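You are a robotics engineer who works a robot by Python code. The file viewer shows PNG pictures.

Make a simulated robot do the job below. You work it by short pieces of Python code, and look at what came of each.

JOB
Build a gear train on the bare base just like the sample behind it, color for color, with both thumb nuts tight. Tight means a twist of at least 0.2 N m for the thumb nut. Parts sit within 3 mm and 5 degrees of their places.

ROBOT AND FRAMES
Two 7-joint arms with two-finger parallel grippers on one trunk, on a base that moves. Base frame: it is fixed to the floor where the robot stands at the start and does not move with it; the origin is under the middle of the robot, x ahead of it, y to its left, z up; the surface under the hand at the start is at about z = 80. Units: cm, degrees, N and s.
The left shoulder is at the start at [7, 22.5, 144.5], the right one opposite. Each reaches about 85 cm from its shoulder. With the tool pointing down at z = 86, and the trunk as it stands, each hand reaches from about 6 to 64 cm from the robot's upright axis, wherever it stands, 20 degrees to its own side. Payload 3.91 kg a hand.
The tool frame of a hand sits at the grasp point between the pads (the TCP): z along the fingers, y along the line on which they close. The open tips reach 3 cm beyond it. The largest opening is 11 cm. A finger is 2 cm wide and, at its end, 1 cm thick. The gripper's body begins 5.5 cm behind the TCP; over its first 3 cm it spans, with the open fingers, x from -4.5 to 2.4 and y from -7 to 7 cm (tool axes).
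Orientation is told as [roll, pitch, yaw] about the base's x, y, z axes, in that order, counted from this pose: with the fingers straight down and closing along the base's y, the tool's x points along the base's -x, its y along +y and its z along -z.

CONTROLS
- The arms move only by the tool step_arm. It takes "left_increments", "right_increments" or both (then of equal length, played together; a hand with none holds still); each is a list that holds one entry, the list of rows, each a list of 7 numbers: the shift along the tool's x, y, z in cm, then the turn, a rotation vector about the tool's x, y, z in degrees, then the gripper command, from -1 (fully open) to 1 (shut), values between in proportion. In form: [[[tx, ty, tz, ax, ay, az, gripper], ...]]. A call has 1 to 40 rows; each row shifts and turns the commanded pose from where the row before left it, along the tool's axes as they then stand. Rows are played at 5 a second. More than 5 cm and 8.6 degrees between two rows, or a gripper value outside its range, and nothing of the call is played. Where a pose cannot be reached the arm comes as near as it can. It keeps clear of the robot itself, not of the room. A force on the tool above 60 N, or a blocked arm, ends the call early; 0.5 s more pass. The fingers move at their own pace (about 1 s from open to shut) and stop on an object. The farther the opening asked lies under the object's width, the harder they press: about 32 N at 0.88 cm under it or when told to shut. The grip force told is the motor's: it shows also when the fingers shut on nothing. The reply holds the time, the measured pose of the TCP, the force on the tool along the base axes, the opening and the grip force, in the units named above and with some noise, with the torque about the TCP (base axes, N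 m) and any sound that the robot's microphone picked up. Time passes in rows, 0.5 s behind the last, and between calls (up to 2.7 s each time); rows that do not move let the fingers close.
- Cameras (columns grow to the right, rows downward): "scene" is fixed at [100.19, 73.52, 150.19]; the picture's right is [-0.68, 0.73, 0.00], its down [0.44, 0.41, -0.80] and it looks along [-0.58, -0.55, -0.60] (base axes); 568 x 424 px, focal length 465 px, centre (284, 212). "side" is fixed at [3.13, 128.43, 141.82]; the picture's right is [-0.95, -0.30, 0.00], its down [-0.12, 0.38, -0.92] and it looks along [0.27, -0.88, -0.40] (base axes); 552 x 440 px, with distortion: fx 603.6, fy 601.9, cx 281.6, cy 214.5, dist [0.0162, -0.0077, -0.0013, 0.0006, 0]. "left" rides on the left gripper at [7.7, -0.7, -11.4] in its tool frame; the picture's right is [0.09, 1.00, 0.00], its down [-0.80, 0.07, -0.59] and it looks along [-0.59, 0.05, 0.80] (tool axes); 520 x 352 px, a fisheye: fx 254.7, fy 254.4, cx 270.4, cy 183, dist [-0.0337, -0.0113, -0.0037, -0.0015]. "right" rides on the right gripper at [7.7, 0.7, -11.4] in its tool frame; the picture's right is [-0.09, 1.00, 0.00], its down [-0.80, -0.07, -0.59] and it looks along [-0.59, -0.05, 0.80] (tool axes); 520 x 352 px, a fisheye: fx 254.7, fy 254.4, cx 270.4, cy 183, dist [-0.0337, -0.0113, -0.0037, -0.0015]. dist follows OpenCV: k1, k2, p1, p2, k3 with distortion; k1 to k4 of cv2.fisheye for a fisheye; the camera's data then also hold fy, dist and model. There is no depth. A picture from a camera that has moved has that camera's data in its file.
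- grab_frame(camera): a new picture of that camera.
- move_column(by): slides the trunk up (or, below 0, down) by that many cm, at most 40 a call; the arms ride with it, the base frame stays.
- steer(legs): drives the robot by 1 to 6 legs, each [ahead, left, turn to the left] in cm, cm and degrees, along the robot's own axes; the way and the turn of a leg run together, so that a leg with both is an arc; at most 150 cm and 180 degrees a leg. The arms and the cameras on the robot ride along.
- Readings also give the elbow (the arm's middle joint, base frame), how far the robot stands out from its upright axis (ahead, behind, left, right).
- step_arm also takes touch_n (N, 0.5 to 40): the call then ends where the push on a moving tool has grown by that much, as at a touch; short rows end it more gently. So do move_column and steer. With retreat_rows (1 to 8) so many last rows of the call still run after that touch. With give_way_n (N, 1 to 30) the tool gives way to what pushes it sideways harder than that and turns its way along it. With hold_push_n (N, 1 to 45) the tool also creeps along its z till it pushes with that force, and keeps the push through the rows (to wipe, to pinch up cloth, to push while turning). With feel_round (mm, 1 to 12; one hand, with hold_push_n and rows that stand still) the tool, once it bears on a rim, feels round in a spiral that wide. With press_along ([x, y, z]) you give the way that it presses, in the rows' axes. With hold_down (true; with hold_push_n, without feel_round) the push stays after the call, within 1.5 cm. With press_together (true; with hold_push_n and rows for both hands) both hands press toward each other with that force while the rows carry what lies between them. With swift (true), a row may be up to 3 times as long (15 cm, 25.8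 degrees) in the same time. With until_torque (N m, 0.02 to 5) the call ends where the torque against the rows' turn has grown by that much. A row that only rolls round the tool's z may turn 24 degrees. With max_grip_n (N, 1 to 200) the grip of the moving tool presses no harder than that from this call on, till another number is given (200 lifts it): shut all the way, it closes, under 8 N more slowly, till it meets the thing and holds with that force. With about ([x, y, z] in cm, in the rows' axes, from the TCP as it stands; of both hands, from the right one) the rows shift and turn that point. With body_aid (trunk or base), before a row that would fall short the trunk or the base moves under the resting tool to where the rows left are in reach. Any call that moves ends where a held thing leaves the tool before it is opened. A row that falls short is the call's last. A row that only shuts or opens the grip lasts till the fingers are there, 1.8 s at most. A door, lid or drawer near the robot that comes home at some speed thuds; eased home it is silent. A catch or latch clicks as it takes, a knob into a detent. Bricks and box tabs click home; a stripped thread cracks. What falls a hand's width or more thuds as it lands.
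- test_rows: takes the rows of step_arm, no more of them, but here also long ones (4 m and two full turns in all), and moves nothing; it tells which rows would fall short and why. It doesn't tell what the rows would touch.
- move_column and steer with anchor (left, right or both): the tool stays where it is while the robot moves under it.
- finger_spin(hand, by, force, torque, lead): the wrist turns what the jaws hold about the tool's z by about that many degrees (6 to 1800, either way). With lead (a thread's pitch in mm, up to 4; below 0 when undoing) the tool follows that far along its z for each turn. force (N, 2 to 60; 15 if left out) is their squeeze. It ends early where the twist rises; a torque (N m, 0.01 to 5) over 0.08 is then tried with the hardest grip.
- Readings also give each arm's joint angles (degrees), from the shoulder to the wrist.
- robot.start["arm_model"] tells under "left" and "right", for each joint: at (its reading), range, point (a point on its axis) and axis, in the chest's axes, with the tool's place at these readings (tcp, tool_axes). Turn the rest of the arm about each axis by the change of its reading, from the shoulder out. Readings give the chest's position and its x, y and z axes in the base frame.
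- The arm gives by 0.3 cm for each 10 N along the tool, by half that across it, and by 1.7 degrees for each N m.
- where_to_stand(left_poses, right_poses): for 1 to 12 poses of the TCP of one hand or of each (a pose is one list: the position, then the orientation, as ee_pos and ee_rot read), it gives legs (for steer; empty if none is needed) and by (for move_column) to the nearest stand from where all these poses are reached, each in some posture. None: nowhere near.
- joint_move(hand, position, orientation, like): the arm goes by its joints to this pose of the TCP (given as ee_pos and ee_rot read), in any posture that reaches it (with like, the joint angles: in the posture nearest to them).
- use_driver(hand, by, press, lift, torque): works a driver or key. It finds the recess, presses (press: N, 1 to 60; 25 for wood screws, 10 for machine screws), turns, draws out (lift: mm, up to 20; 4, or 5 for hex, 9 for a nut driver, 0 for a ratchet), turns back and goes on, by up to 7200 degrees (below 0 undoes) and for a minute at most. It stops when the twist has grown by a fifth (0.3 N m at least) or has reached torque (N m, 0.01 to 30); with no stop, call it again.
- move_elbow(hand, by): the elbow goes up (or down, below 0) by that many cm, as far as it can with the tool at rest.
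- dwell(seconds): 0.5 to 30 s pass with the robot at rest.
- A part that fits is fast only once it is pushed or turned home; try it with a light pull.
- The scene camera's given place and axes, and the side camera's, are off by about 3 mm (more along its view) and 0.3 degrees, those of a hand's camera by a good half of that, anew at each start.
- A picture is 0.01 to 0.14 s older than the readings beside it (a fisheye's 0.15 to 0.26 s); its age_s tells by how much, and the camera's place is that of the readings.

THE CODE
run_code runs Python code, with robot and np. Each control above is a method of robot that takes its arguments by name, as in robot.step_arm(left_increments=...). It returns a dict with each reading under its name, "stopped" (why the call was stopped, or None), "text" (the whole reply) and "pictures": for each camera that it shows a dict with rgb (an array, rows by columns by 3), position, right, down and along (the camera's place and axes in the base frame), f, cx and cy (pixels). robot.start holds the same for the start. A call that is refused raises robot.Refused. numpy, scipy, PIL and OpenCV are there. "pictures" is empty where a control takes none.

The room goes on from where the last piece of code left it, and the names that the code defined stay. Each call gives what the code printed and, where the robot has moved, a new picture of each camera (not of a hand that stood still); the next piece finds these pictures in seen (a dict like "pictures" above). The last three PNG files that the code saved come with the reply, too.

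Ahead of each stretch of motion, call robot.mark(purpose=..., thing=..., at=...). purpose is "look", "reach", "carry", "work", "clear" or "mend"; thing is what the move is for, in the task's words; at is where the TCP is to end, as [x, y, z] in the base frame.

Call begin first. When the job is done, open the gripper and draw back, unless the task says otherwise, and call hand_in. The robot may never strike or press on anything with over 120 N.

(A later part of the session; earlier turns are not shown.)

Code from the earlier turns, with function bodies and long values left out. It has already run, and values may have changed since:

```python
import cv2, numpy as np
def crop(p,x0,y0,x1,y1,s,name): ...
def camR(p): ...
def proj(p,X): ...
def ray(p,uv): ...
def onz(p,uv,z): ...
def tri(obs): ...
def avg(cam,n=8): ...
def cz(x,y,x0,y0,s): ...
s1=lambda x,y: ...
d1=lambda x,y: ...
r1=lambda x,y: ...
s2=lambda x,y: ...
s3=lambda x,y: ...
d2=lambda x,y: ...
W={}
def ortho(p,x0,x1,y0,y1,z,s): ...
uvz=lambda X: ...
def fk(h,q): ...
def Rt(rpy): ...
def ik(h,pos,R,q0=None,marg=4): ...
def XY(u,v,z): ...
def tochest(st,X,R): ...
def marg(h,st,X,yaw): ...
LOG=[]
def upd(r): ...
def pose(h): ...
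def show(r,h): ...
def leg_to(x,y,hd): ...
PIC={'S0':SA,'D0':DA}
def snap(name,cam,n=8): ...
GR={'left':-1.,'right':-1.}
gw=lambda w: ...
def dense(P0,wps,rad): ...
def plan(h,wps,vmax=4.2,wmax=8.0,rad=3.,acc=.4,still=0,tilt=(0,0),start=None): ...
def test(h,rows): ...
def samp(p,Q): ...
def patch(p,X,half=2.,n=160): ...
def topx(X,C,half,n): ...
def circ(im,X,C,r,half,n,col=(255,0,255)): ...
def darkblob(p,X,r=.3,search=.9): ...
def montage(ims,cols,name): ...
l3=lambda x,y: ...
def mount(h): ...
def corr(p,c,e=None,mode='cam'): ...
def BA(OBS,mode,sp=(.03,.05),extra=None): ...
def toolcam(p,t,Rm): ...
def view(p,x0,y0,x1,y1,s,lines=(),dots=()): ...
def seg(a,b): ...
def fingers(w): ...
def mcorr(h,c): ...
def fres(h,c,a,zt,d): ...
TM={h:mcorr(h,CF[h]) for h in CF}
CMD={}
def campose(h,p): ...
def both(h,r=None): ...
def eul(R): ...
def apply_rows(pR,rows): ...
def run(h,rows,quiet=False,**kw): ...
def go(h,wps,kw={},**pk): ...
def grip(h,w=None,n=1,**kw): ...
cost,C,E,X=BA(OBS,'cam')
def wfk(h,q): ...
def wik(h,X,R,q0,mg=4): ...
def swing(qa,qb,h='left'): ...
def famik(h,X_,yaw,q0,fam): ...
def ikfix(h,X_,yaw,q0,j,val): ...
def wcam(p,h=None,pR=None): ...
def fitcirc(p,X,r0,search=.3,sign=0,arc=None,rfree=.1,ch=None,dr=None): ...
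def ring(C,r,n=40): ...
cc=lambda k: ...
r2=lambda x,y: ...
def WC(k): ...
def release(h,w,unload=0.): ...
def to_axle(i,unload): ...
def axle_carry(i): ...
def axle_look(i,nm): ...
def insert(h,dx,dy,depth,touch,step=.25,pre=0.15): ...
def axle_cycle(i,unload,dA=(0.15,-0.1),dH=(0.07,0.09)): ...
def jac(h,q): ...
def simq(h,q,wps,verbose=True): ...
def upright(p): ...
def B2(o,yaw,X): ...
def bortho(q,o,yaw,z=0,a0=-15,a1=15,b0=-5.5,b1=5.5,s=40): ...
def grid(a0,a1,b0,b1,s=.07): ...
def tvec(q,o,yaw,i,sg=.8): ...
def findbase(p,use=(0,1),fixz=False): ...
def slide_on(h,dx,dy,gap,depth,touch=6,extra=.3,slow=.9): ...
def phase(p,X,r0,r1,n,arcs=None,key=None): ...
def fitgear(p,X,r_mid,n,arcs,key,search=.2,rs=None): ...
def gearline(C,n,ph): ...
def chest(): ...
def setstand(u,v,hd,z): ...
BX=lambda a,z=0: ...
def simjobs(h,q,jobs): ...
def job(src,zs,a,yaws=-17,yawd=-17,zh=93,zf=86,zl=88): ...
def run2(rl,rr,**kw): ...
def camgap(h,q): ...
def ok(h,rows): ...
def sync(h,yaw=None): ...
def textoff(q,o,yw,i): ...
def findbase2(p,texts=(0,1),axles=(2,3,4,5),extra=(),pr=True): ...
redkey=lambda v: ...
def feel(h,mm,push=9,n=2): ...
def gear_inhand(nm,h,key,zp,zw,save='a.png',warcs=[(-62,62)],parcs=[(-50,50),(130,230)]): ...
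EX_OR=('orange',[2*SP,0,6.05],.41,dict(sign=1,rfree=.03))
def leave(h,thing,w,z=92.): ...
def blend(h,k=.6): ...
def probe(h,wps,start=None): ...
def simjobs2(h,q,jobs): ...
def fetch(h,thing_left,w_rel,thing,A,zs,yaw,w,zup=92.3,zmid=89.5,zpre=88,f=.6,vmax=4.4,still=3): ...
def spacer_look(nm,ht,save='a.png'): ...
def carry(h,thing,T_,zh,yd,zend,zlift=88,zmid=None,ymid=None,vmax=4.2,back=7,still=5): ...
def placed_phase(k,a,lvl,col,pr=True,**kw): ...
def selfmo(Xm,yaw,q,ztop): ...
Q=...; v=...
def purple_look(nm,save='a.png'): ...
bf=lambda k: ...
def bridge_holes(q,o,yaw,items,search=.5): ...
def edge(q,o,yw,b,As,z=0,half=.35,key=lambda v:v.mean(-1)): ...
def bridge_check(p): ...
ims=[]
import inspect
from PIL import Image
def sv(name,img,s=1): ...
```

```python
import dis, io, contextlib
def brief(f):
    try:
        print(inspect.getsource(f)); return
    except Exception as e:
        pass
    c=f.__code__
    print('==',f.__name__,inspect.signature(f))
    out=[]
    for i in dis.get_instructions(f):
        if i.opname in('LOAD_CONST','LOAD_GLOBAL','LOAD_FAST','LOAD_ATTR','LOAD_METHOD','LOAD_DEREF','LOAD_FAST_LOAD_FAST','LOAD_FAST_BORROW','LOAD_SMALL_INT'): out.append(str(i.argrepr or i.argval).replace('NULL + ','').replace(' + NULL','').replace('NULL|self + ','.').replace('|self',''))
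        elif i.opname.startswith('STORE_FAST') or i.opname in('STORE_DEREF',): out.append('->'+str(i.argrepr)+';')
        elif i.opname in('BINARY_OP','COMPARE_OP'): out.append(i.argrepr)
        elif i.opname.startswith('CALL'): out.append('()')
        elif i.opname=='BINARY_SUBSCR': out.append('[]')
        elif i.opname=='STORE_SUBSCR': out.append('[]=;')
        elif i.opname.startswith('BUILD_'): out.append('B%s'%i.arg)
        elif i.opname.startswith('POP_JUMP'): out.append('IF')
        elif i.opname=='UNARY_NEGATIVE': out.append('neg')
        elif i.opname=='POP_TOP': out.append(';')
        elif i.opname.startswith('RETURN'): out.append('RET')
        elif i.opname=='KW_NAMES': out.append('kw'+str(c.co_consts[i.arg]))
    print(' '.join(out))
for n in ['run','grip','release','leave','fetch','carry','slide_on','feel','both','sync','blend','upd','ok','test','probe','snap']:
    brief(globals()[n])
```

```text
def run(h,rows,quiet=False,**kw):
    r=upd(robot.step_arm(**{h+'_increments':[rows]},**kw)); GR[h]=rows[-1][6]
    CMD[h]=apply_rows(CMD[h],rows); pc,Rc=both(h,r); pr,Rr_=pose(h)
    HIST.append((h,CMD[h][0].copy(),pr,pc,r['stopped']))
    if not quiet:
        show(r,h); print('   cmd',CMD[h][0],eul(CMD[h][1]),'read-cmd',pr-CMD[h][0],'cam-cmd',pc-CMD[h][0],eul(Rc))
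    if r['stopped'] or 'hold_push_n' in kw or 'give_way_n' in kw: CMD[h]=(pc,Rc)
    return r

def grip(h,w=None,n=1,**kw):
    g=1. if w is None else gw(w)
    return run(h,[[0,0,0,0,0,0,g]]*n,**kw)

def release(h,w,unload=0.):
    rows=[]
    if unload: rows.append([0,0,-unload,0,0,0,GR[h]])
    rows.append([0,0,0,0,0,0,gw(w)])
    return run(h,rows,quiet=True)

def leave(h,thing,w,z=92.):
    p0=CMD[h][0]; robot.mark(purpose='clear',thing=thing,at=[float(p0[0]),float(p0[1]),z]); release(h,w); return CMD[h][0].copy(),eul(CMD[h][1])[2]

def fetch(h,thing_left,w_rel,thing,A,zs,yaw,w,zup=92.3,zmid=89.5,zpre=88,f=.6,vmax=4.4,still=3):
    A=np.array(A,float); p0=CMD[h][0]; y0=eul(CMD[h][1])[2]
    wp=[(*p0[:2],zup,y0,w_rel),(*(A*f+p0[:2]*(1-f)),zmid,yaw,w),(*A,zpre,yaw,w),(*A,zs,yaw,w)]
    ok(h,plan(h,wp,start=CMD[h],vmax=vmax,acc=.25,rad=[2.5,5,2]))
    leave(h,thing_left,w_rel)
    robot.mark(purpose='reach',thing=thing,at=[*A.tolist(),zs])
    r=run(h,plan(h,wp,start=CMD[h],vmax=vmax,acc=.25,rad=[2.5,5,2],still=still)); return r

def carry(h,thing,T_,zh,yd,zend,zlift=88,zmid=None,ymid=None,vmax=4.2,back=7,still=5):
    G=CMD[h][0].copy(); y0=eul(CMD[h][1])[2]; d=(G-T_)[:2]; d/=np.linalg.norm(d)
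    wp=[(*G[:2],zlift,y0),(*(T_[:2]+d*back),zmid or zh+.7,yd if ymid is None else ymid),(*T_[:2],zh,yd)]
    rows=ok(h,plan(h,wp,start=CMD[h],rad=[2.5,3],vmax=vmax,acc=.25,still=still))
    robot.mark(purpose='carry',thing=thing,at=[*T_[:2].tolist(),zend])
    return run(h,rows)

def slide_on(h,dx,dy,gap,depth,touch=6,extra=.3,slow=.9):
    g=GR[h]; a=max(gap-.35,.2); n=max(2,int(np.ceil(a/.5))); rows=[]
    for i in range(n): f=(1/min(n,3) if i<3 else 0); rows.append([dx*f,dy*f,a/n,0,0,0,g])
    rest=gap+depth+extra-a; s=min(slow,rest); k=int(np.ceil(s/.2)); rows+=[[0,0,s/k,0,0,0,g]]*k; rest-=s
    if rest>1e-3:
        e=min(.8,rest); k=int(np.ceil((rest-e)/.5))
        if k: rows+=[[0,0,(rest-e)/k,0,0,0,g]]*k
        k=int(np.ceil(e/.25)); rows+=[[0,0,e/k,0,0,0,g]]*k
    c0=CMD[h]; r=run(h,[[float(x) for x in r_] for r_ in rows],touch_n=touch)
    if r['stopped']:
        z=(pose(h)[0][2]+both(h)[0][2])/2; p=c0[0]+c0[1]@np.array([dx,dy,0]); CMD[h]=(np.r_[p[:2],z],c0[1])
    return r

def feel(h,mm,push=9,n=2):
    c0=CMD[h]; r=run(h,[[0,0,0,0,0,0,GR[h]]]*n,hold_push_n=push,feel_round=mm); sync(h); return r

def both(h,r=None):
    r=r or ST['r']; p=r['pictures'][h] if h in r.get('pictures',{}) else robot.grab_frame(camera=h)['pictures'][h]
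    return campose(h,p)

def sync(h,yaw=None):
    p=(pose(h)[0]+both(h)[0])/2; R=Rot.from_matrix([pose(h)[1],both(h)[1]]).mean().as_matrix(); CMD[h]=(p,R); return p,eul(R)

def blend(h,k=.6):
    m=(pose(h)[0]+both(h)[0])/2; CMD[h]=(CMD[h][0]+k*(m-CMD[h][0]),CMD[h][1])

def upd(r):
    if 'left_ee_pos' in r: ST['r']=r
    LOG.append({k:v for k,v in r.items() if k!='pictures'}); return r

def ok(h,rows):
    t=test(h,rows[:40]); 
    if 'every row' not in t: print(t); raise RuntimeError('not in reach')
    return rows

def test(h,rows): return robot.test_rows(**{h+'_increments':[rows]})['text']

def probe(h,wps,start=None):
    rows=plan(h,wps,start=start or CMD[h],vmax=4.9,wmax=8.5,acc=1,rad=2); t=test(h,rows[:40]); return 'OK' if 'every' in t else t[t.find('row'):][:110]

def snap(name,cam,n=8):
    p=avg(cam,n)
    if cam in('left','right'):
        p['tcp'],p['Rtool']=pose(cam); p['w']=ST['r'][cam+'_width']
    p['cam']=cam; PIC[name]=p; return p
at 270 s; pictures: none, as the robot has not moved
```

```python
for n in ['plan','toolcam','fitcirc','findbase2','view','ring','seg','patch','WC','bf','upright','simq','simjobs2','setstand','B2','BX','circ','montage','edge','proj','onz','tri','cc','show','leg_to']:
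    brief(globals()[n])
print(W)
```

```text
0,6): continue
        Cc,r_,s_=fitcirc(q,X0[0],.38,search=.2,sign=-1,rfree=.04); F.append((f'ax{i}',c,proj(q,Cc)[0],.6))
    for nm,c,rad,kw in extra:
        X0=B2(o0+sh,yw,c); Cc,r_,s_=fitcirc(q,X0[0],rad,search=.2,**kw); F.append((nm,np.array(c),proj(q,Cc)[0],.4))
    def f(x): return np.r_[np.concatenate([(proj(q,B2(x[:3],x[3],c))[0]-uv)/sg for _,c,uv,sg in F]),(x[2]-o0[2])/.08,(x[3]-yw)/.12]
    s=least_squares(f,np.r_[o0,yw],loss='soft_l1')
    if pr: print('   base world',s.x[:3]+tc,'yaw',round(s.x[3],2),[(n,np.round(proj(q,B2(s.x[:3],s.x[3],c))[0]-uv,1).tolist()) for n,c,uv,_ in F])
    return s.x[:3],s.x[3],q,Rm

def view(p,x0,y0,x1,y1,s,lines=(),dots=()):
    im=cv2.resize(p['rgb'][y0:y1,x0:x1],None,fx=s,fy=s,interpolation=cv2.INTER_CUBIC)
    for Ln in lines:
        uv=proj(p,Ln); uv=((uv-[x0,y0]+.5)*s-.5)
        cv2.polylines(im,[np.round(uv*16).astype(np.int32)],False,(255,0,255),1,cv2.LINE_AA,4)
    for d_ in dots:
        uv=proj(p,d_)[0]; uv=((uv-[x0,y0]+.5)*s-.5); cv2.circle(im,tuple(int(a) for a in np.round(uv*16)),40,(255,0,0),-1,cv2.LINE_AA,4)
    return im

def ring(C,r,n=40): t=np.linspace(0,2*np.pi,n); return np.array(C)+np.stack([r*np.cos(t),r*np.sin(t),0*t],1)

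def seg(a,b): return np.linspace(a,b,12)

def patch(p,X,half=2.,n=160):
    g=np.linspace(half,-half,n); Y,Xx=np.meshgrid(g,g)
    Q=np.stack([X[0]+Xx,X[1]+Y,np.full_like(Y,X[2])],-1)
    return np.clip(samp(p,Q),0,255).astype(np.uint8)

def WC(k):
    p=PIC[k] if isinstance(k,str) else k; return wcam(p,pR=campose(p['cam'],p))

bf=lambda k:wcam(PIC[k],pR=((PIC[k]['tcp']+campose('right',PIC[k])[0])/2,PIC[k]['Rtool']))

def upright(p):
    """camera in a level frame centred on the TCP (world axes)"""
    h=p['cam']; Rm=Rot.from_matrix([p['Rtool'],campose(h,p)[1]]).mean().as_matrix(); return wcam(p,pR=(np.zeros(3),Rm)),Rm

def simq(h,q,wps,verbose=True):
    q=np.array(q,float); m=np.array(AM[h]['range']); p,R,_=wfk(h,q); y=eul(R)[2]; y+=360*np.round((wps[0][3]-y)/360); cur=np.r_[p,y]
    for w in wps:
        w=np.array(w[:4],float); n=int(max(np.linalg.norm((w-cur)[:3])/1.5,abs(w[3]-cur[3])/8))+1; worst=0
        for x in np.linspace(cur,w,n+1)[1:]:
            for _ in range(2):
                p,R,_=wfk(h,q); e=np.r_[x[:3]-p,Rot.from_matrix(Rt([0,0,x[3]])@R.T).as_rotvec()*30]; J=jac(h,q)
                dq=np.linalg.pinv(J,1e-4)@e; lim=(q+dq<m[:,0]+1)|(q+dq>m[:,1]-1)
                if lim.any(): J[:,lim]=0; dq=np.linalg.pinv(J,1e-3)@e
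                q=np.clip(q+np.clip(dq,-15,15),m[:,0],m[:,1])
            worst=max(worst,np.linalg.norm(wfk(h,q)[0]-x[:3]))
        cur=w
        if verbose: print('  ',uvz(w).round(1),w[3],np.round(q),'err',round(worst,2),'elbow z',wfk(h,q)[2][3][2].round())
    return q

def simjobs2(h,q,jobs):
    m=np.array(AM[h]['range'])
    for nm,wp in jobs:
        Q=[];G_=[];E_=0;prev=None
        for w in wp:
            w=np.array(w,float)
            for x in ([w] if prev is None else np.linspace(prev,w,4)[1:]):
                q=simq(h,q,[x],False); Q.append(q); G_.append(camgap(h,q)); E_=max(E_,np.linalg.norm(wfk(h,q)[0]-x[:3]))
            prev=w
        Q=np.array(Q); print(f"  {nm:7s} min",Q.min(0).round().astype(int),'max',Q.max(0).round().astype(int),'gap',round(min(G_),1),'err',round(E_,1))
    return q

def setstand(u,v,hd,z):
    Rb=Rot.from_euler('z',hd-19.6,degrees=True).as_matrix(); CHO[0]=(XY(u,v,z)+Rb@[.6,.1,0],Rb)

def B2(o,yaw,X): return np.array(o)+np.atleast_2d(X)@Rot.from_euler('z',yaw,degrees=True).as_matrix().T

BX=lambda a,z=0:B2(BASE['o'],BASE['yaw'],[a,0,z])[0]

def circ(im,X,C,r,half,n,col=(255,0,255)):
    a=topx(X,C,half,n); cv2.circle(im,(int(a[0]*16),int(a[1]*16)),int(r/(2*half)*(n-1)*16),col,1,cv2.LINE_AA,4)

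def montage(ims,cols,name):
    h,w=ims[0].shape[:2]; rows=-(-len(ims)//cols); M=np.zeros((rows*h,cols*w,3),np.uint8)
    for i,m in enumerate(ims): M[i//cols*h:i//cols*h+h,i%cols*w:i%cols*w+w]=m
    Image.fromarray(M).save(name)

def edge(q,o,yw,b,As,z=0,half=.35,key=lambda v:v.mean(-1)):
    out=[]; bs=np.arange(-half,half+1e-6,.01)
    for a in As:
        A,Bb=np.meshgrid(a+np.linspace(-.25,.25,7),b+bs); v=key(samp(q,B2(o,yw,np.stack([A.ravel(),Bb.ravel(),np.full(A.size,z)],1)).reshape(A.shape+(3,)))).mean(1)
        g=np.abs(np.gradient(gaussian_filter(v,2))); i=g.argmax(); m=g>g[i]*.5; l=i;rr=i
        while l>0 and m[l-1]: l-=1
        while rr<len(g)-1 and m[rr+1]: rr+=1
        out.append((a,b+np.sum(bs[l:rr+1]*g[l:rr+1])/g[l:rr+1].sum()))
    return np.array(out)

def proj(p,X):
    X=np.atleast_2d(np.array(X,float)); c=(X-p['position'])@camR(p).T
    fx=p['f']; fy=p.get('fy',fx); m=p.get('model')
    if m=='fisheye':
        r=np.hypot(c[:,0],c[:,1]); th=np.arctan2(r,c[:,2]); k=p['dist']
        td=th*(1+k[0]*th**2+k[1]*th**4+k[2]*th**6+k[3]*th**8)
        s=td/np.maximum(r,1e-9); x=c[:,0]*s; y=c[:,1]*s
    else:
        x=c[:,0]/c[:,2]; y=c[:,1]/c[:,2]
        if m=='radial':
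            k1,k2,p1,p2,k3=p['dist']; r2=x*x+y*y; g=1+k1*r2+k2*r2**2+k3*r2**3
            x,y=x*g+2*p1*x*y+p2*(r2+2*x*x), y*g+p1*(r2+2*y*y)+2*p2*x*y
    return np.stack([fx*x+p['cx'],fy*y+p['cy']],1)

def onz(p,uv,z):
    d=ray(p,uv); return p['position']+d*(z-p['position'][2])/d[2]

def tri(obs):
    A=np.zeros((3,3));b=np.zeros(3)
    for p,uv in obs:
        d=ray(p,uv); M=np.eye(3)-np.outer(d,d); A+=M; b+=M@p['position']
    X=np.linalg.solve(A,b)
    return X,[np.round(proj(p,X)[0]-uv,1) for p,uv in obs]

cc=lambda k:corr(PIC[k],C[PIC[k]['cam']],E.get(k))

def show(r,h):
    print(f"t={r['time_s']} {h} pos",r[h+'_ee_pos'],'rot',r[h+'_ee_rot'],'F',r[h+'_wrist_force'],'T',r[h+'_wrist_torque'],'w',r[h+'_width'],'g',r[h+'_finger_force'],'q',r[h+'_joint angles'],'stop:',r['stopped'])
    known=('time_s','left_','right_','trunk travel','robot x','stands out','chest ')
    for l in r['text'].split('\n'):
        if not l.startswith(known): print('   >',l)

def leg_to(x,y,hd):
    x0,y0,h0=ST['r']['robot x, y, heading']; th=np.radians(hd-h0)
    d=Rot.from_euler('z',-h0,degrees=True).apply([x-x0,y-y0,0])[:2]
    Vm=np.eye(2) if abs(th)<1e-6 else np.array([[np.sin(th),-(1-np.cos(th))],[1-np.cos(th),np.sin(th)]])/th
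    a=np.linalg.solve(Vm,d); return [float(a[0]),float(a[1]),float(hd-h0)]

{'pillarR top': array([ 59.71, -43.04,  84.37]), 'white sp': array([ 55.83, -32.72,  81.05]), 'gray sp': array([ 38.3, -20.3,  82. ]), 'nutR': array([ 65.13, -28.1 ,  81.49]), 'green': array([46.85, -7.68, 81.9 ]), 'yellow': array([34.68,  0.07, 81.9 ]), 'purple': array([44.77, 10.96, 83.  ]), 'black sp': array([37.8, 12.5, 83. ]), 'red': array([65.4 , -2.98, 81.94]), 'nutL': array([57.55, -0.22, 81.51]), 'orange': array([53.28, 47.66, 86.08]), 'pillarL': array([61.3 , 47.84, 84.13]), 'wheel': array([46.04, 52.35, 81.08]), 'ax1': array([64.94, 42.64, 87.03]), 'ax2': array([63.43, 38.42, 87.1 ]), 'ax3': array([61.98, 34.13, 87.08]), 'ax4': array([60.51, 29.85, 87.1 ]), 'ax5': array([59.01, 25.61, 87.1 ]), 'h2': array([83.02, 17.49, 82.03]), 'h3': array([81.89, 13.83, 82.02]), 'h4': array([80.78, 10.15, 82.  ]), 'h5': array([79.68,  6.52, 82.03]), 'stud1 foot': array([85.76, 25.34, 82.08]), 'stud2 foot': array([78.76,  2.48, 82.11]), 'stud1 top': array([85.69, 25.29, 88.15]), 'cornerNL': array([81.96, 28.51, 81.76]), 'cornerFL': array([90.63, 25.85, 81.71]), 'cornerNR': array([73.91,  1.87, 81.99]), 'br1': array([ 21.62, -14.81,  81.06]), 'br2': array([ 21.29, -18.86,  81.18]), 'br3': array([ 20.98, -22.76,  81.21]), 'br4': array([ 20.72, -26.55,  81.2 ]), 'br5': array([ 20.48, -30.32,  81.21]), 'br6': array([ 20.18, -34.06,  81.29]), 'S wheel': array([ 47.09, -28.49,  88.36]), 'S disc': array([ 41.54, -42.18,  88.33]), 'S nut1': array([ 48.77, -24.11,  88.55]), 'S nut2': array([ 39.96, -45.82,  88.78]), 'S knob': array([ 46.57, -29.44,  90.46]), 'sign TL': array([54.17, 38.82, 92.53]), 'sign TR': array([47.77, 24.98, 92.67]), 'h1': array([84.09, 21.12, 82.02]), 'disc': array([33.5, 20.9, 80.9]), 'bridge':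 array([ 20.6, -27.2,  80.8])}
at 270 s; pictures: none, as the robot has not moved
```

```python
for n in ['plan','toolcam','fitcirc','findbase2','wcam','campose','samp']:
    brief(globals()[n])
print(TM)
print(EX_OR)
```

```text
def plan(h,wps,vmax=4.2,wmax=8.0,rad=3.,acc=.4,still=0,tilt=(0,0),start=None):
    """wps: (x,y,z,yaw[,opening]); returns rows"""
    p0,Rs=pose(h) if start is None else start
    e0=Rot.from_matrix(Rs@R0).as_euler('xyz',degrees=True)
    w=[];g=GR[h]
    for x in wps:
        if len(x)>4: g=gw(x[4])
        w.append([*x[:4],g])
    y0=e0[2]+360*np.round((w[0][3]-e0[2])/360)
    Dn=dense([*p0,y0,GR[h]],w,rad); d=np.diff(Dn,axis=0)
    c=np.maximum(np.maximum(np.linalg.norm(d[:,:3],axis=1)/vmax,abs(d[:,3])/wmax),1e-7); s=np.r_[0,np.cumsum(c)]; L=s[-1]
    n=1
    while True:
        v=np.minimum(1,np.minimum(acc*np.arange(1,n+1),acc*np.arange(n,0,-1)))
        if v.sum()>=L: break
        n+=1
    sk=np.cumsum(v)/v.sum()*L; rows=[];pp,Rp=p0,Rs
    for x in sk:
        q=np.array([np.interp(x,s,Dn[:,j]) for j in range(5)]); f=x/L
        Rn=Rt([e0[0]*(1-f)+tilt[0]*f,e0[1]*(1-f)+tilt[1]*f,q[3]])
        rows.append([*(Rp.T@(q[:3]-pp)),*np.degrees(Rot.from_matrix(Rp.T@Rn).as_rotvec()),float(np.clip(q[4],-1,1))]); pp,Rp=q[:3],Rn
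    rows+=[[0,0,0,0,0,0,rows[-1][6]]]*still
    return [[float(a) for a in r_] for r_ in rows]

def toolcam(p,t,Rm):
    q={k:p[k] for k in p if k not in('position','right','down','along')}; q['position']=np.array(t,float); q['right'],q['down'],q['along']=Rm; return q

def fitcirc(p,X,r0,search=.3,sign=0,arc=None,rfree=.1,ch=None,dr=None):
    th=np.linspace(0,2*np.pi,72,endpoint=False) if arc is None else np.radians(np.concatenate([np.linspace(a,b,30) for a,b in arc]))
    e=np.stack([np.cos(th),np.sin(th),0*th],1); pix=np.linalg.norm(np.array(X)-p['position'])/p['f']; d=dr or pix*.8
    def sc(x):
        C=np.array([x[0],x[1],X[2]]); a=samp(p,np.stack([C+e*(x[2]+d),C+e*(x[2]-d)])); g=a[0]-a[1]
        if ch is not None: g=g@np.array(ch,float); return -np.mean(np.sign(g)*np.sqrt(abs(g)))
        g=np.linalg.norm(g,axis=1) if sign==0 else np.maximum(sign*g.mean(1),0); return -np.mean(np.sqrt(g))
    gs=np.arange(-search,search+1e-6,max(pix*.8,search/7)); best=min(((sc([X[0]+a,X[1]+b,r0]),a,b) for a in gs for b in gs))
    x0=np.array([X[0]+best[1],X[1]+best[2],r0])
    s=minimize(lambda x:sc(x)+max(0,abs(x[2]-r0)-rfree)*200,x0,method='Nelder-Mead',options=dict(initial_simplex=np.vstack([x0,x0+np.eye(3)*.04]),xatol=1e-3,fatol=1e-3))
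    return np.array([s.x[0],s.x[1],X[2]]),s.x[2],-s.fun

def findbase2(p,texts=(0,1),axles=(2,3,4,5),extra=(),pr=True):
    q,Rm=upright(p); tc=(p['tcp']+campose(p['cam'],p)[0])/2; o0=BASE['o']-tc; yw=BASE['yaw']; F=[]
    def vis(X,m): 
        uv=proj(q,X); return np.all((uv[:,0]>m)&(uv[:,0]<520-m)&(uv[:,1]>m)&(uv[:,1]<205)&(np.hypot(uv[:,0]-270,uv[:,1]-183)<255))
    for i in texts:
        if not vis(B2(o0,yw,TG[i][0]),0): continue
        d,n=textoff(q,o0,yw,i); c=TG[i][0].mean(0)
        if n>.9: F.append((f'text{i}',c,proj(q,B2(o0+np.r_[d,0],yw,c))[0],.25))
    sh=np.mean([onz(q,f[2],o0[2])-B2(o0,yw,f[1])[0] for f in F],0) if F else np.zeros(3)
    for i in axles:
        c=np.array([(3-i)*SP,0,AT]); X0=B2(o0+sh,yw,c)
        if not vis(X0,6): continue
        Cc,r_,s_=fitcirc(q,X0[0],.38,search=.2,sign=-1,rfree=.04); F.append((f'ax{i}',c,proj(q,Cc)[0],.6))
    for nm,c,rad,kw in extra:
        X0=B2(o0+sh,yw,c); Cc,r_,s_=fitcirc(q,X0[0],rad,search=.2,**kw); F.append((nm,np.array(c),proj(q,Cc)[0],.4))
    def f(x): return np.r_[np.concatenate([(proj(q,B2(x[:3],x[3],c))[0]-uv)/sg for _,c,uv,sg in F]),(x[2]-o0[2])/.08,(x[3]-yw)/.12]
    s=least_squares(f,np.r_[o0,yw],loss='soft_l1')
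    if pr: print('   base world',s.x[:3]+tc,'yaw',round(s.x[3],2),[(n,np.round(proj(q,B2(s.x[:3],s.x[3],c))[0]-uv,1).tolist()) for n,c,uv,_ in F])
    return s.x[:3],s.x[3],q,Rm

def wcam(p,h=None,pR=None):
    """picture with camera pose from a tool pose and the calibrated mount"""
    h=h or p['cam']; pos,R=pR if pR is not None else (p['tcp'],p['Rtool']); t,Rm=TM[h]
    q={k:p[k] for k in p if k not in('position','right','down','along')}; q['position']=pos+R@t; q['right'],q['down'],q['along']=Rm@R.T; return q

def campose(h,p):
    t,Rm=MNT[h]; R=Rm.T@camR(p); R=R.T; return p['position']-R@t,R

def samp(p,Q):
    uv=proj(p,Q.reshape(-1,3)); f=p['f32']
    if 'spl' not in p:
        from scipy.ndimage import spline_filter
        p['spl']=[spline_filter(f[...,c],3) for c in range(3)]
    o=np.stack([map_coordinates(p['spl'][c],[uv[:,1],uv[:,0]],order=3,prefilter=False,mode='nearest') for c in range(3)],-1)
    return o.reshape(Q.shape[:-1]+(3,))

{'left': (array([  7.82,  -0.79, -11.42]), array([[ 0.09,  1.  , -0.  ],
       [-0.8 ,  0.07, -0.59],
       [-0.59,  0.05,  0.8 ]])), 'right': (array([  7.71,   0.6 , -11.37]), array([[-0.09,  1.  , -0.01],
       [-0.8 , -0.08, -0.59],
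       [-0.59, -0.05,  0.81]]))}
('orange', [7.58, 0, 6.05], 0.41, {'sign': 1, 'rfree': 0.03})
at 270 s; pictures: none, as the robot has not moved
```

```python
S=corr(PIC['S3'],C['scene'],E.get('S0')); D=corr(PIC['D3'],C['side'],E.get('D0'))
a=view(S,0,0,80,80,8); b=view(D,460,0,540,80+0,8)
Image.fromarray(np.hstack([a,b])).save('a.png')
T=np.array([l['right_wrist_torque'] for l in LOG[-12:] if 'right_wrist_torque' in l]); print(T)
print(LOG[-1]['text'])
```

```text
[[ 0.07 -0.04  0.02]
 [ 0.    0.02  0.02]
 [-0.04  0.   -0.02]
 [-0.03  0.01 -0.03]
 [ 0.01 -0.03  0.01]
 [ 0.    0.01  0.01]
 [ 0.02 -0.02 -0.02]
 [ 0.02  0.01 -0.01]
 [-0.01  0.   -0.03]
 [ 0.01 -0.04  0.01]
 [ 0.    0.01 -0.02]
 [ 0.05 -0.04 -0.03]]
time_s: 270.2
left_ee_pos: [77.86, 63.19, 102.87]
left_ee_rot: [-0.1, -0.1, -9.4]
left_wrist_force: [-0.2, 0.8, 0.5]
left_wrist_torque: [0.02, 0.0, 0.0]
left_width: 2.76
left_finger_force: 0.1
left_joint angles: [87.1, 69.2, -101.9, 105.5, -75.8, -5.1, 125.6]
left_elbow: [57.2, 82.42, 136.57]
right_ee_pos: [81.94, 13.65, 89.1]
right_ee_rot: [0.2, 0.0, 73.0]
right_wrist_force: [0.4, 0.7, -0.4]
right_wrist_torque: [0.05, -0.04, -0.03]
right_width: 2.74
right_finger_force: 31.6
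right_joint angles: [69.3, 19.0, -97.7, 56.7, -67.2, -8.5, 44.9]
right_elbow: [58.41, 0.99, 127.17]
right joints allow a turn about the tool's z of: [290.0, -240.0]
trunk travel left (down, up): [-87.1, 6.9]
robot x, y, heading: [29.63, 36.0, -9.4]
stands out: [61.3, 26.5, 57.0, 37.5]
chest position: [30.64, 36.33, 137.56]
chest axes: [[0.9867, -0.1626, -0.0045], [0.1626, 0.9867, -0.0011], [0.0046, 0.0003, 1.0]]
stopped in row 22 (right hand): the force on the tool changed by as much as was asked; the commanded pose now lies on the row's line, as far along as the tool got
at 270 s; pictures: a.png
```

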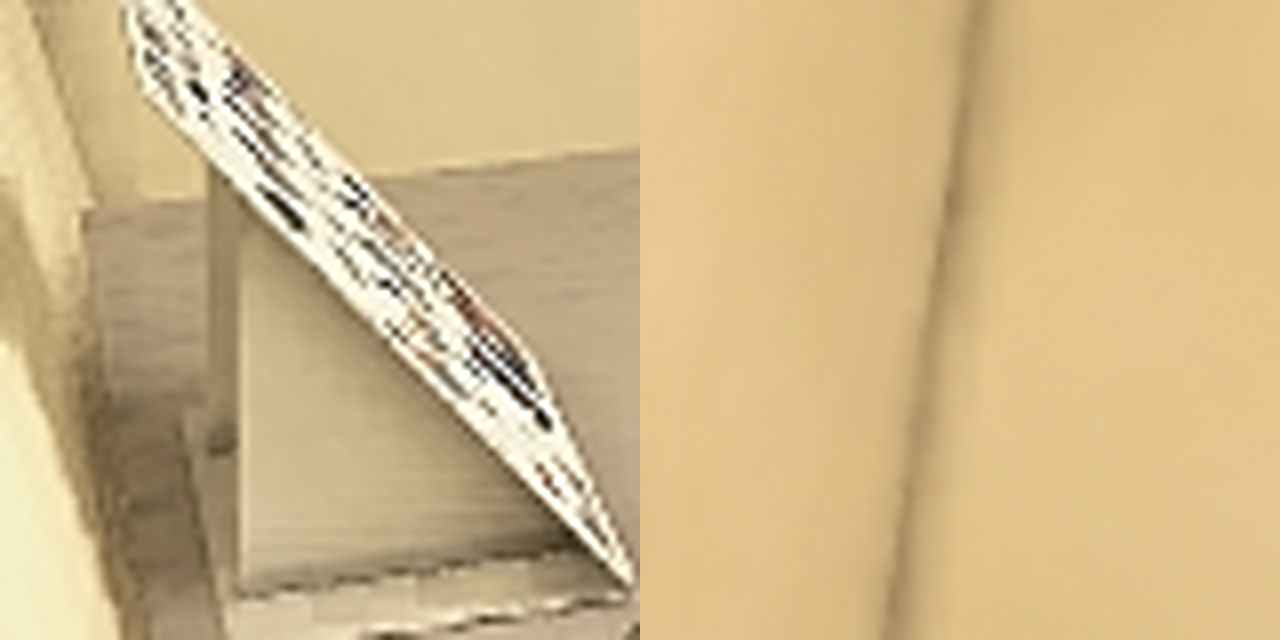

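```python
d1=ray(S,(9.6,18.3)); d2=ray(D,(497.1,29.6))
A=np.array([d1[:2],-d2[:2]]).T; t=np.linalg.solve(A,(D['position']-S['position'])[:2]); X=S['position']+d1*t[0]; print(X,uvz(X))
for uv in [(10,27),(11,45),(15,78)]: print(uvz(onz(S,uv,80)))
print(uvz(BX(11.8)),uvz(BX(-11.8)))
```

```text
[  -8.56 -272.82   68.94] [  83.46 -259.88   68.94]
[  81.99 -191.3    80.  ]
[  82.66 -157.57   80.  ]
[  82.83 -109.96   80.  ]
[72.02 52.26 81.97] [73.1  28.69 81.97]
at 270 s; pictures: none, as the robot has not moved
```

```python
h='right'
A=np.array([65.15,-28.15])
r=fetch(h,'bridge',3.6,'thumb nut',A,86.0,42,4.0,zup=93.5,zmid=92,zpre=88.5,f=.6,still=5)
p=snap('Rn4',h,8); q=toolcam(p,*TM[h])
zt=(pose(h)[0][2]+both(h)[0][2])/2
X=np.array([0,0,zt-81.5]); 
Cc,r_,s_=fitcirc(q,X,1.25,search=.5,ch=[-1,0,1]); print(Cc,r_,s_)
Image.fromarray(view(q,200,100,360,260,6,lines=[ring(Cc,r_),ring(X,.32)])).save('a.png')
```

```text
t=275.9 right pos [65.31, -28.28, 86.24] rot [-0.2, 0.2, 42.0] F [0.2, 0.0, -0.7] T [0.04, -0.03, 0.01] w 4.02 g 0.0 q [60.0, 54.7, -98.0, 38.0, -55.1, 13.5, 27.5] stop: None
   > right joints allow a turn about the tool's z of: [170.0, -230.0]
   cmd [ 65.15 -28.15  86.  ] [ 0.  0. 42.] read-cmd [ 0.16 -0.13  0.24] cam-cmd [ 0.2  -0.01  0.18] [-0.29  0.06 42.08]
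[0.16 0.2  4.71] 1.2576510237633909 7.505514651989474
at 276 s; pictures: scene, right, side, a.png
```

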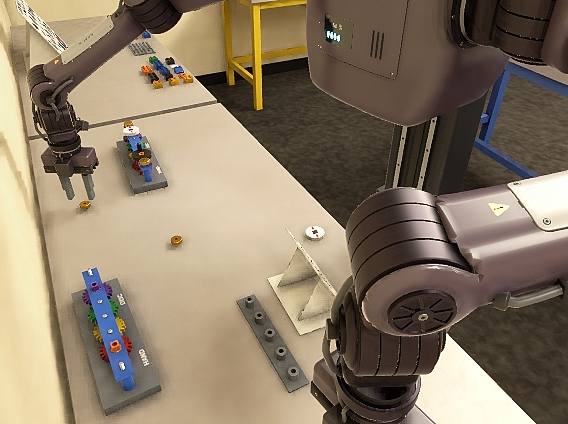

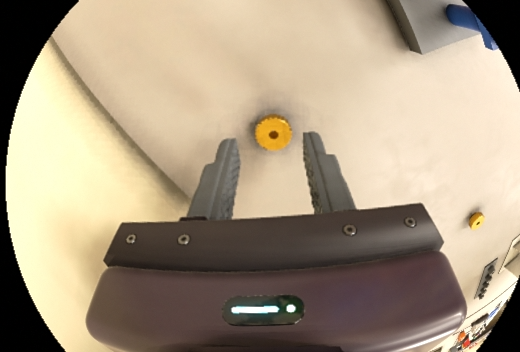

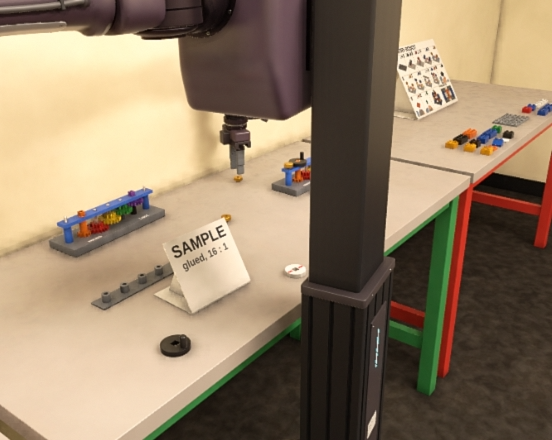

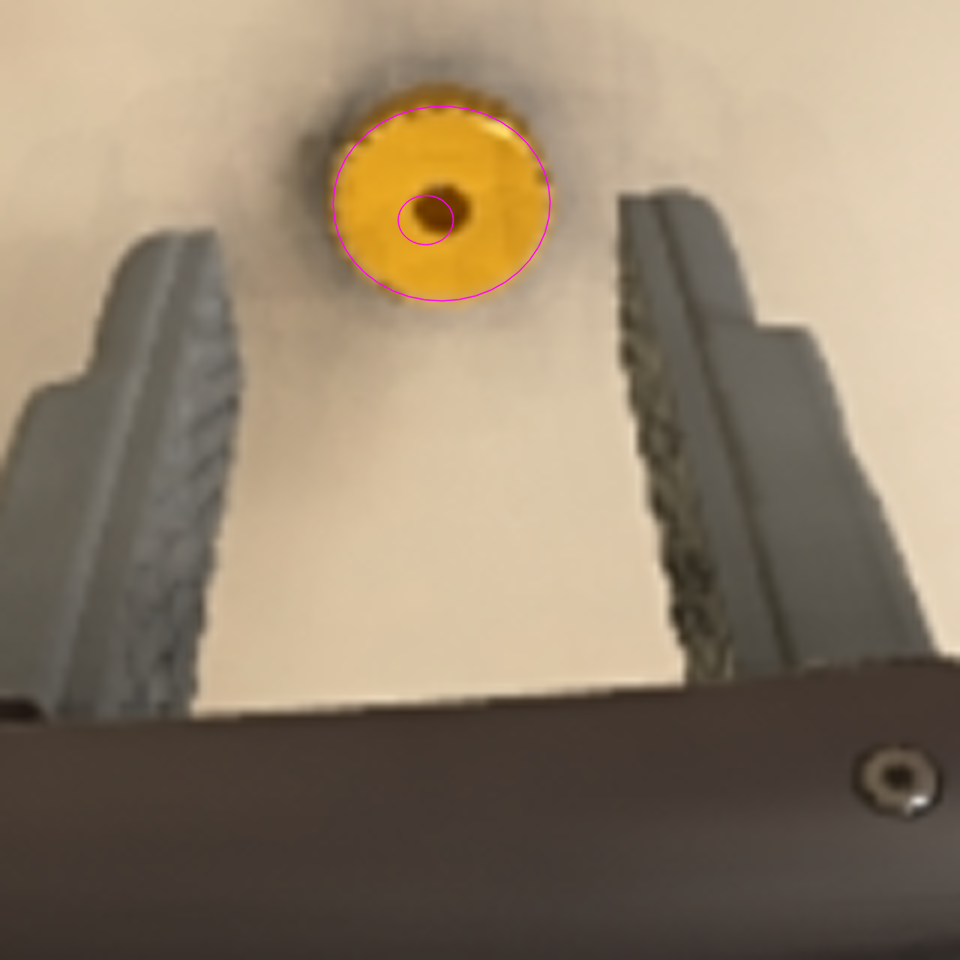

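```python
Cb,rb,sb=fitcirc(q,Cc,.32,search=.2,sign=1,rfree=.05); print(Cb,rb,sb)
dx,dy=Cb[0],Cb[1]; dz=zt-83.5
robot.mark(purpose='reach',thing='thumb nut',at=[65.15,-28.1,83.5])
g=GR[h]
rows=[[dx*.5,dy*.5,dz*.3,0,0,0,g],[dx*.5,dy*.5,dz*.4,0,0,0,g],[0,0,dz*.22,0,0,0,gw(3.6)],[0,0,dz*.08,0,0,0,gw(3.4)],[0,0,0,0,0,0,1.]]
r=run(h,[[float(x) for x in r_] for r_ in rows]+[[0,0,0,0,0,0,1.]])
p=snap('Rn5',h,8); q=toolcam(p,*TM[h]); zt=(pose(h)[0][2]+both(h)[0][2])/2
X=np.array([0,0,zt-81.5]); Cb,rb,sb=fitcirc(q,X,.32,search=.3,sign=1,rfree=.05); print(Cb,rb,sb)
Image.fromarray(view(q,200,100,360,260,6,lines=[ring(Cb,rb),ring(Cb,1.25)])).save('a.png')
```

```text
[0.11 0.2  4.71] 0.3212609979223846 8.069020035063277
t=278.0 right pos [65.17, -28.18, 83.39] rot [-0.3, 0.1, 42.0] F [0.0, -0.3, -0.2] T [0.01, -0.01, 0.02] w 2.39 g 32.1 q [56.6, 49.3, -98.8, 29.7, -52.2, 16.7, 26.7] stop: None
   > right joints allow a turn about the tool's z of: [190.0, -230.0]
   cmd [ 64.93 -28.07  83.29] [ 0.  0. 42.] read-cmd [ 0.24 -0.11  0.1 ] cam-cmd [ 0.2  -0.05  0.26] [-0.4   0.08 42.11]
[ 0.02 -0.03  1.97] 0.32818298904604437 6.318230543223408
at 278 s; pictures: scene, right, side, a.png
```

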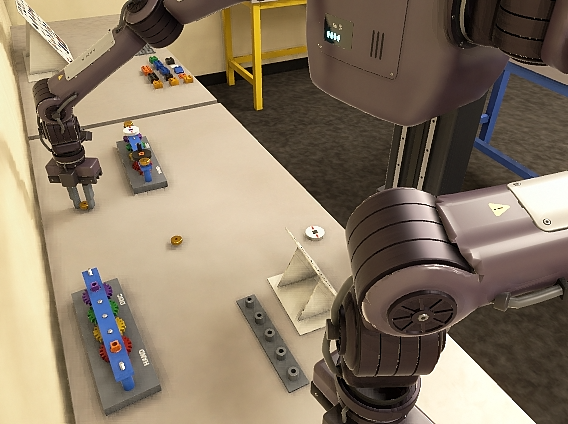

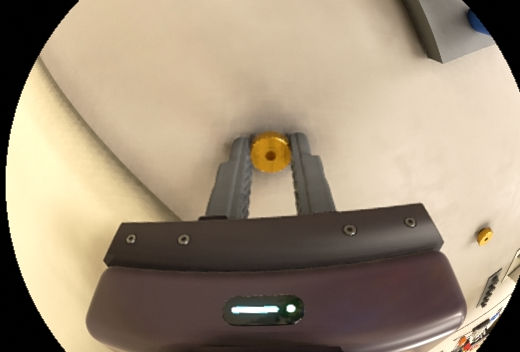

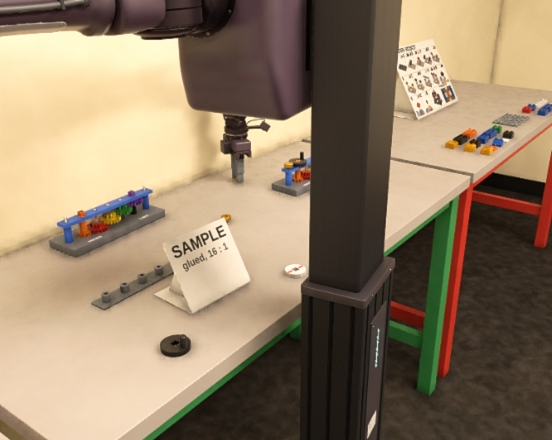

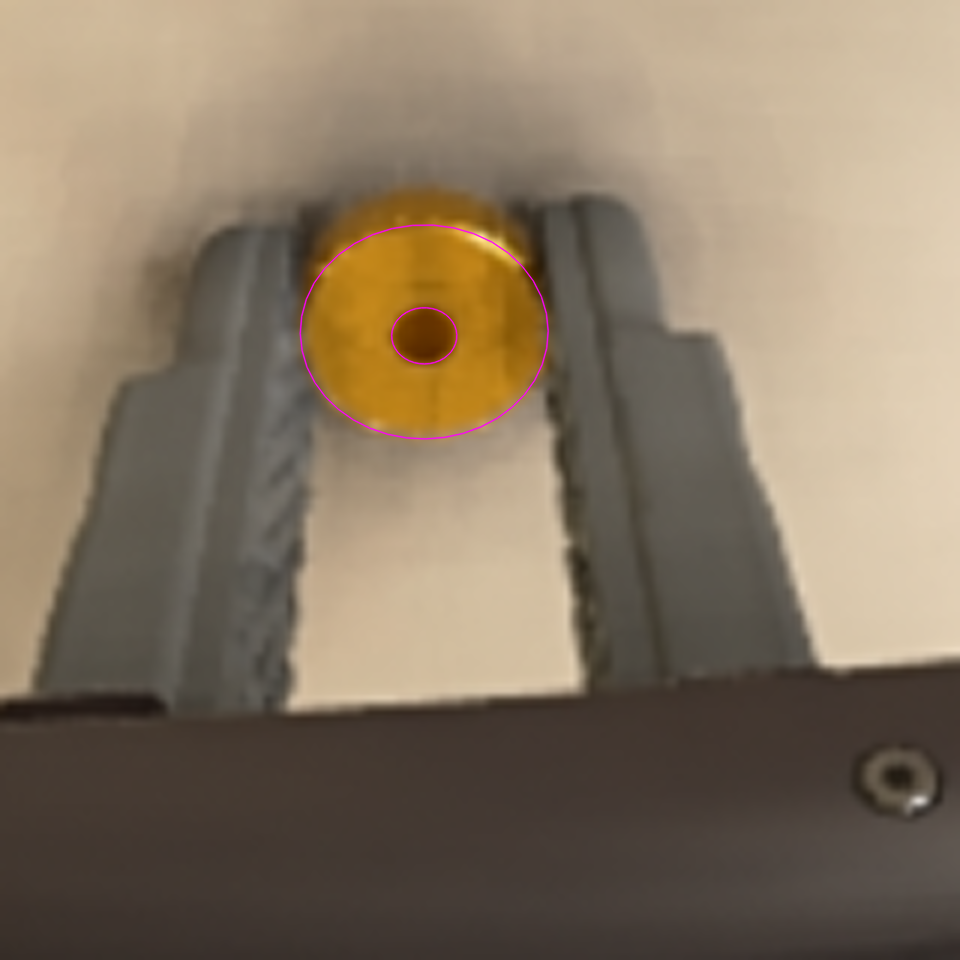

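```python
NUT=dict(off=Cb[:2].copy(),below=zt-80.0)
T2=BX(-11.8); print(T2,NUT)
blend(h,.6)
r=carry(h,'thumb nut',T2,94.8,42,91.5,zlift=92,zmid=95,back=8,still=6)
p=snap('Rn6',h,10)
o,yw,qu,Rm=findbase2(p,texts=(0,1),axles=())
q=toolcam(p,*TM[h]); Xs=Rm.T@B2(o,yw,[-11.8,0,6.28])[0]; Xb=Rm.T@B2(o,yw,[-11.8,0,4.88])[0]; print(Xs,Xb)
Image.fromarray(view(q,200,60,360,220,6,lines=[ring(Xs,.28),ring(Xb,.35),ring([*NUT['off'],1.97],1.25)])).save('a.png')
```

```text
[78.48  2.5  81.97] {'off': array([ 0.02, -0.03]), 'below': np.float64(3.46827427470636)}
t=282.5 right pos [78.57, 2.6, 94.7] rot [-0.1, 0.1, 42.0] F [0.3, 0.2, 0.1] T [0.01, 0.02, 0.01] w 2.39 g 32.2 q [70.6, 40.0, -89.7, 72.8, -73.6, -10.7, 69.9] stop: None
   > right joints allow a turn about the tool's z of: [110.0, -260.0]
   cmd [78.48  2.5  94.8 ] [ 0.  0. 42.] read-cmd [ 0.09  0.1  -0.1 ] cam-cmd [-0.01  0.29 -0.  ] [-0.01  0.05 42.04]
   base world [81.86 13.69 81.97] yaw 73.02 [('text1', [-0.0, -0.0])]
[ 0.27 -0.14  6.5 ] [ 0.26 -0.14  7.9 ]
at 283 s; pictures: scene, right, side, a.png
```

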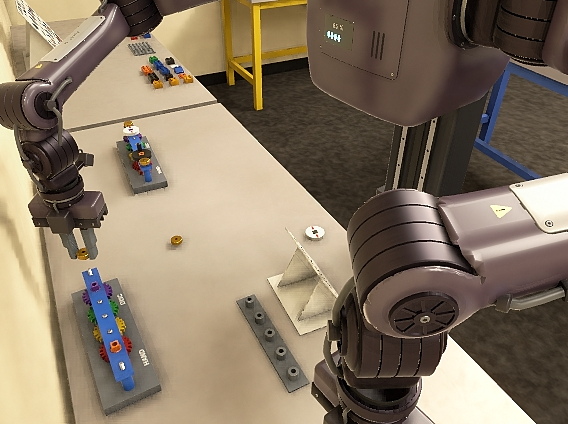

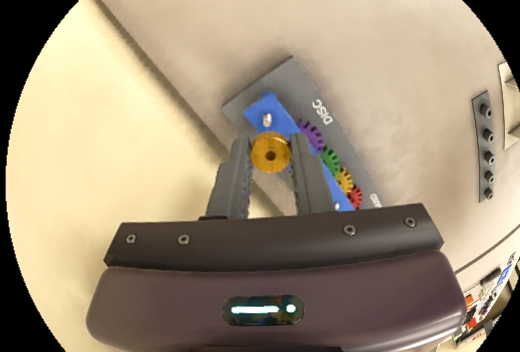

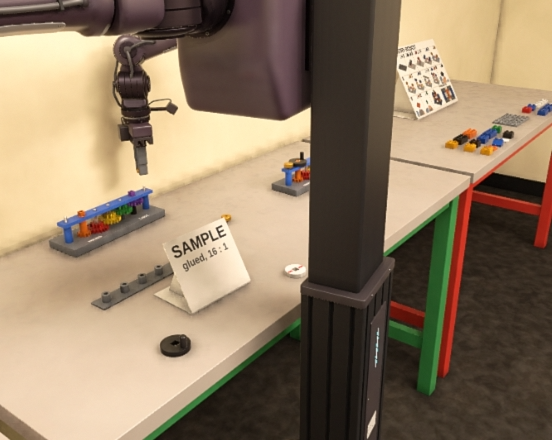

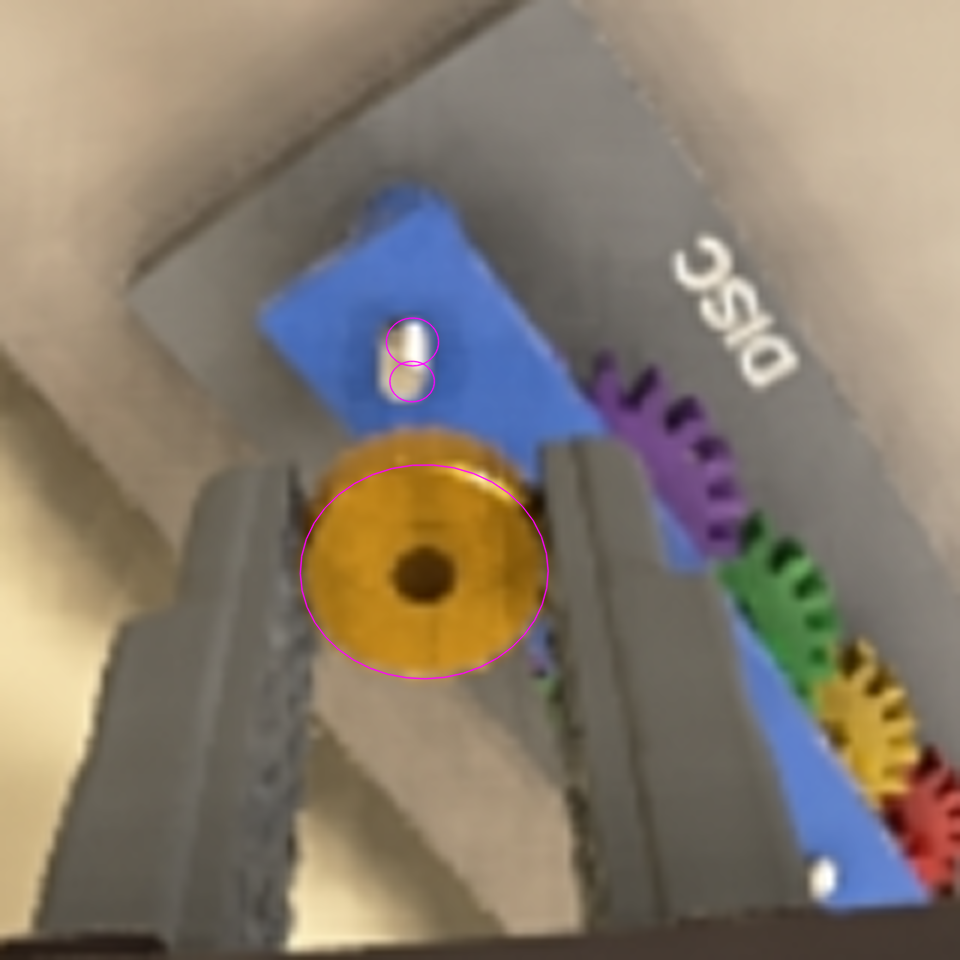

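```python
def studfit(q,Xs):
    # lateral: profile across the shank; along: near edge of the tip
    key=lambda v:v@np.array([.3,.59,.11])
    ys=np.arange(-.8,.801,.01); out=[]
    for dz in (.1,.4,.7,1.0):
        Q=np.stack([np.full_like(ys,Xs[0]),Xs[1]+ys,np.full_like(ys,Xs[2]+dz)],1); v=samp(q,Q); out.append(v)
    return ys,np.array(out)
ys,o_=studfit(q,Xs)
import matplotlib; matplotlib.use('Agg'); import matplotlib.pyplot as plt
fig,ax=plt.subplots(1,3,figsize=(15,5))
for v in o_: ax[0].plot(ys,v@np.array([.3,.59,.11])); ax[1].plot(ys,v[:,0]-v[:,2])
xs=np.arange(-.8,1.4,.01); Q=np.stack([Xs[0]+xs,np.full_like(xs,Xs[1]-.07),np.full_like(xs,Xs[2])],1); v=samp(q,Q); ax[2].plot(xs,v@np.array([.3,.59,.11])); ax[2].plot(xs,v[:,0]-v[:,2])
for a in ax: a.grid()
plt.savefig('a.png'); plt.close()
Image.fromarray(view(q,250,100,290,140,20,lines=[ring(Xs+[0,-.07,0],.3),ring(Xb+[0,-.07,0],.3)])).save('b.png')
```

```text
Traceback (most recent call last):
  File "code113", line 10, in <module>
    import matplotlib; matplotlib.use('Agg'); import matplotlib.pyplot as plt
    ^^^^^^^^^^^^^^^^^
ModuleNotFoundError: No module named 'matplotlib'
at 283 s; pictures: none, as the robot has not moved
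```

```python
for v in o_:
    for key in (np.array([.3,.59,.11]),np.array([1,0,-1.])):
        s=v@key; bg=(s[:12].mean()+s[-12:].mean())/2; l=np.percentile(s[55:100],25); m=s>(bg+l)/2; i=np.where(m)[0]; print(round(ys[i[0]],2),round(ys[i[-1]],2),'mid',round((ys[i[0]]+ys[i[-1]])/2,3),end=' | ')
    print()
xs=np.arange(-.6,1.3,.1); Q=np.stack([Xs[0]+xs,np.full_like(xs,Xs[1]-.07),np.full_like(xs,Xs[2])],1); v=samp(q,Q); print(np.c_[xs,v@np.array([.3,.59,.11]),v[:,0]-v[:,2]].round(1).T)
Image.fromarray(view(q,250,100,290,140,20,lines=[ring(Xs+[0,-.07,0],.3),ring(Xb+[0,-.07,0],.3)])).save('b.png')
```

```text
-0.41 0.18 mid -0.115 | -0.43 0.2 mid -0.115 | 
-0.41 0.21 mid -0.1 | -0.45 0.21 mid -0.12 | 
-0.41 0.22 mid -0.095 | -0.47 0.23 mid -0.12 | 
-0.41 0.22 mid -0.095 | -0.47 0.24 mid -0.115 | 
[[  -0.6   -0.5   -0.4   -0.3   -0.2   -0.1   -0.     0.1    0.2    0.3    0.4    0.5    0.6    0.7    0.8    0.9    1.     1.1    1.2]
 [ 112.2  101.2   98.1  115.7  178.5  188.4  189.8  182.3  176.4  193.8  206.   185.3  167.4  144.6   93.4   88.9  104.1  106.2  109.8]
 [ -38.9  -90.   -96.8  -57.5    4.1   44.9   57.8   56.1   50.6   45.7   44.2   44.4   41.4   25.2  -14.2  -63.8  -97.2 -108.1 -110.3]]
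at 283 s; pictures: b.png
```

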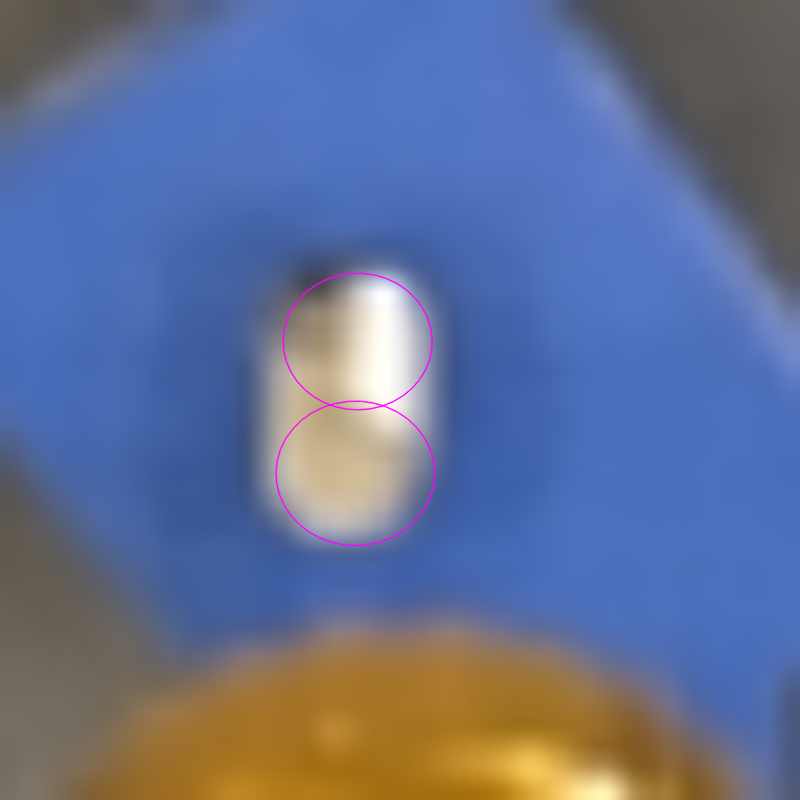

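```python
tx,ty=Xs[0]-NUT['off'][0],Xs[1]-.105-NUT['off'][1]; gap=Xs[2]-NUT['below']; print(tx,ty,gap)
robot.mark(purpose='carry',thing='thumb nut',at=[78.45,2.45,91.5])
r=slide_on(h,tx,ty,gap,.8,touch=4,extra=.2,slow=1.4)
p=snap('Rn7',h,8); q=toolcam(p,*TM[h]); zt=(pose(h)[0][2]+both(h)[0][2])/2; print('nut bottom',zt-NUT['below'])
X=np.array([0,0,1.97]); Cb,rb,sb=fitcirc(q,X,.32,search=.3,sign=1,rfree=.05); print(Cb,rb,sb)
o,yw,qu,Rm=findbase2(p,texts=(0,1),axles=()); Xs=Rm.T@B2(o,yw,[-11.8,0,6.28])[0]; print(Xs)
Image.fromarray(view(q,200,60,360,220,6,lines=[ring(Cb,rb),ring(Cb,1.25)])).save('a.png')
```

```text
0.2448862379365081 -0.21408663778295028 3.030441566299091
t=285.0 right pos [78.32, 2.28, 91.65] rot [-0.1, 0.1, 42.0] F [0.2, 0.4, -1.0] T [0.01, -0.02, -0.01] w 2.39 g 32.1 q [67.8, 38.4, -90.7, 68.8, -69.9, -11.0, 67.2] stop: stopped in row 10 (right hand): the force on the tool changed by as much as was asked; the commanded pose now lies on the row's line, as far along as the tool got
   > right joints allow a turn about the tool's z of: [120.0, -260.0]
   > stopped in row 10 (right hand): the force on the tool changed by as much as was asked; the commanded pose now lies on the row's line, as far along as the tool got
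   cmd [78.45  2.18 90.77] [ 0.  0. 42.] read-cmd [-0.13  0.1   0.88] cam-cmd [-0.01  0.27  0.99] [-0.08  0.04 42.03]
nut bottom 88.23579530415532
[ 0.02 -0.03  1.97] 0.32479419189506376 6.927453640350974
   base world [81.88 13.84 81.97] yaw 73.02 [('text1', [0.0, 0.0])]
[-0.17  0.11  3.45]
at 285 s; pictures: scene, right, side, a.png
```

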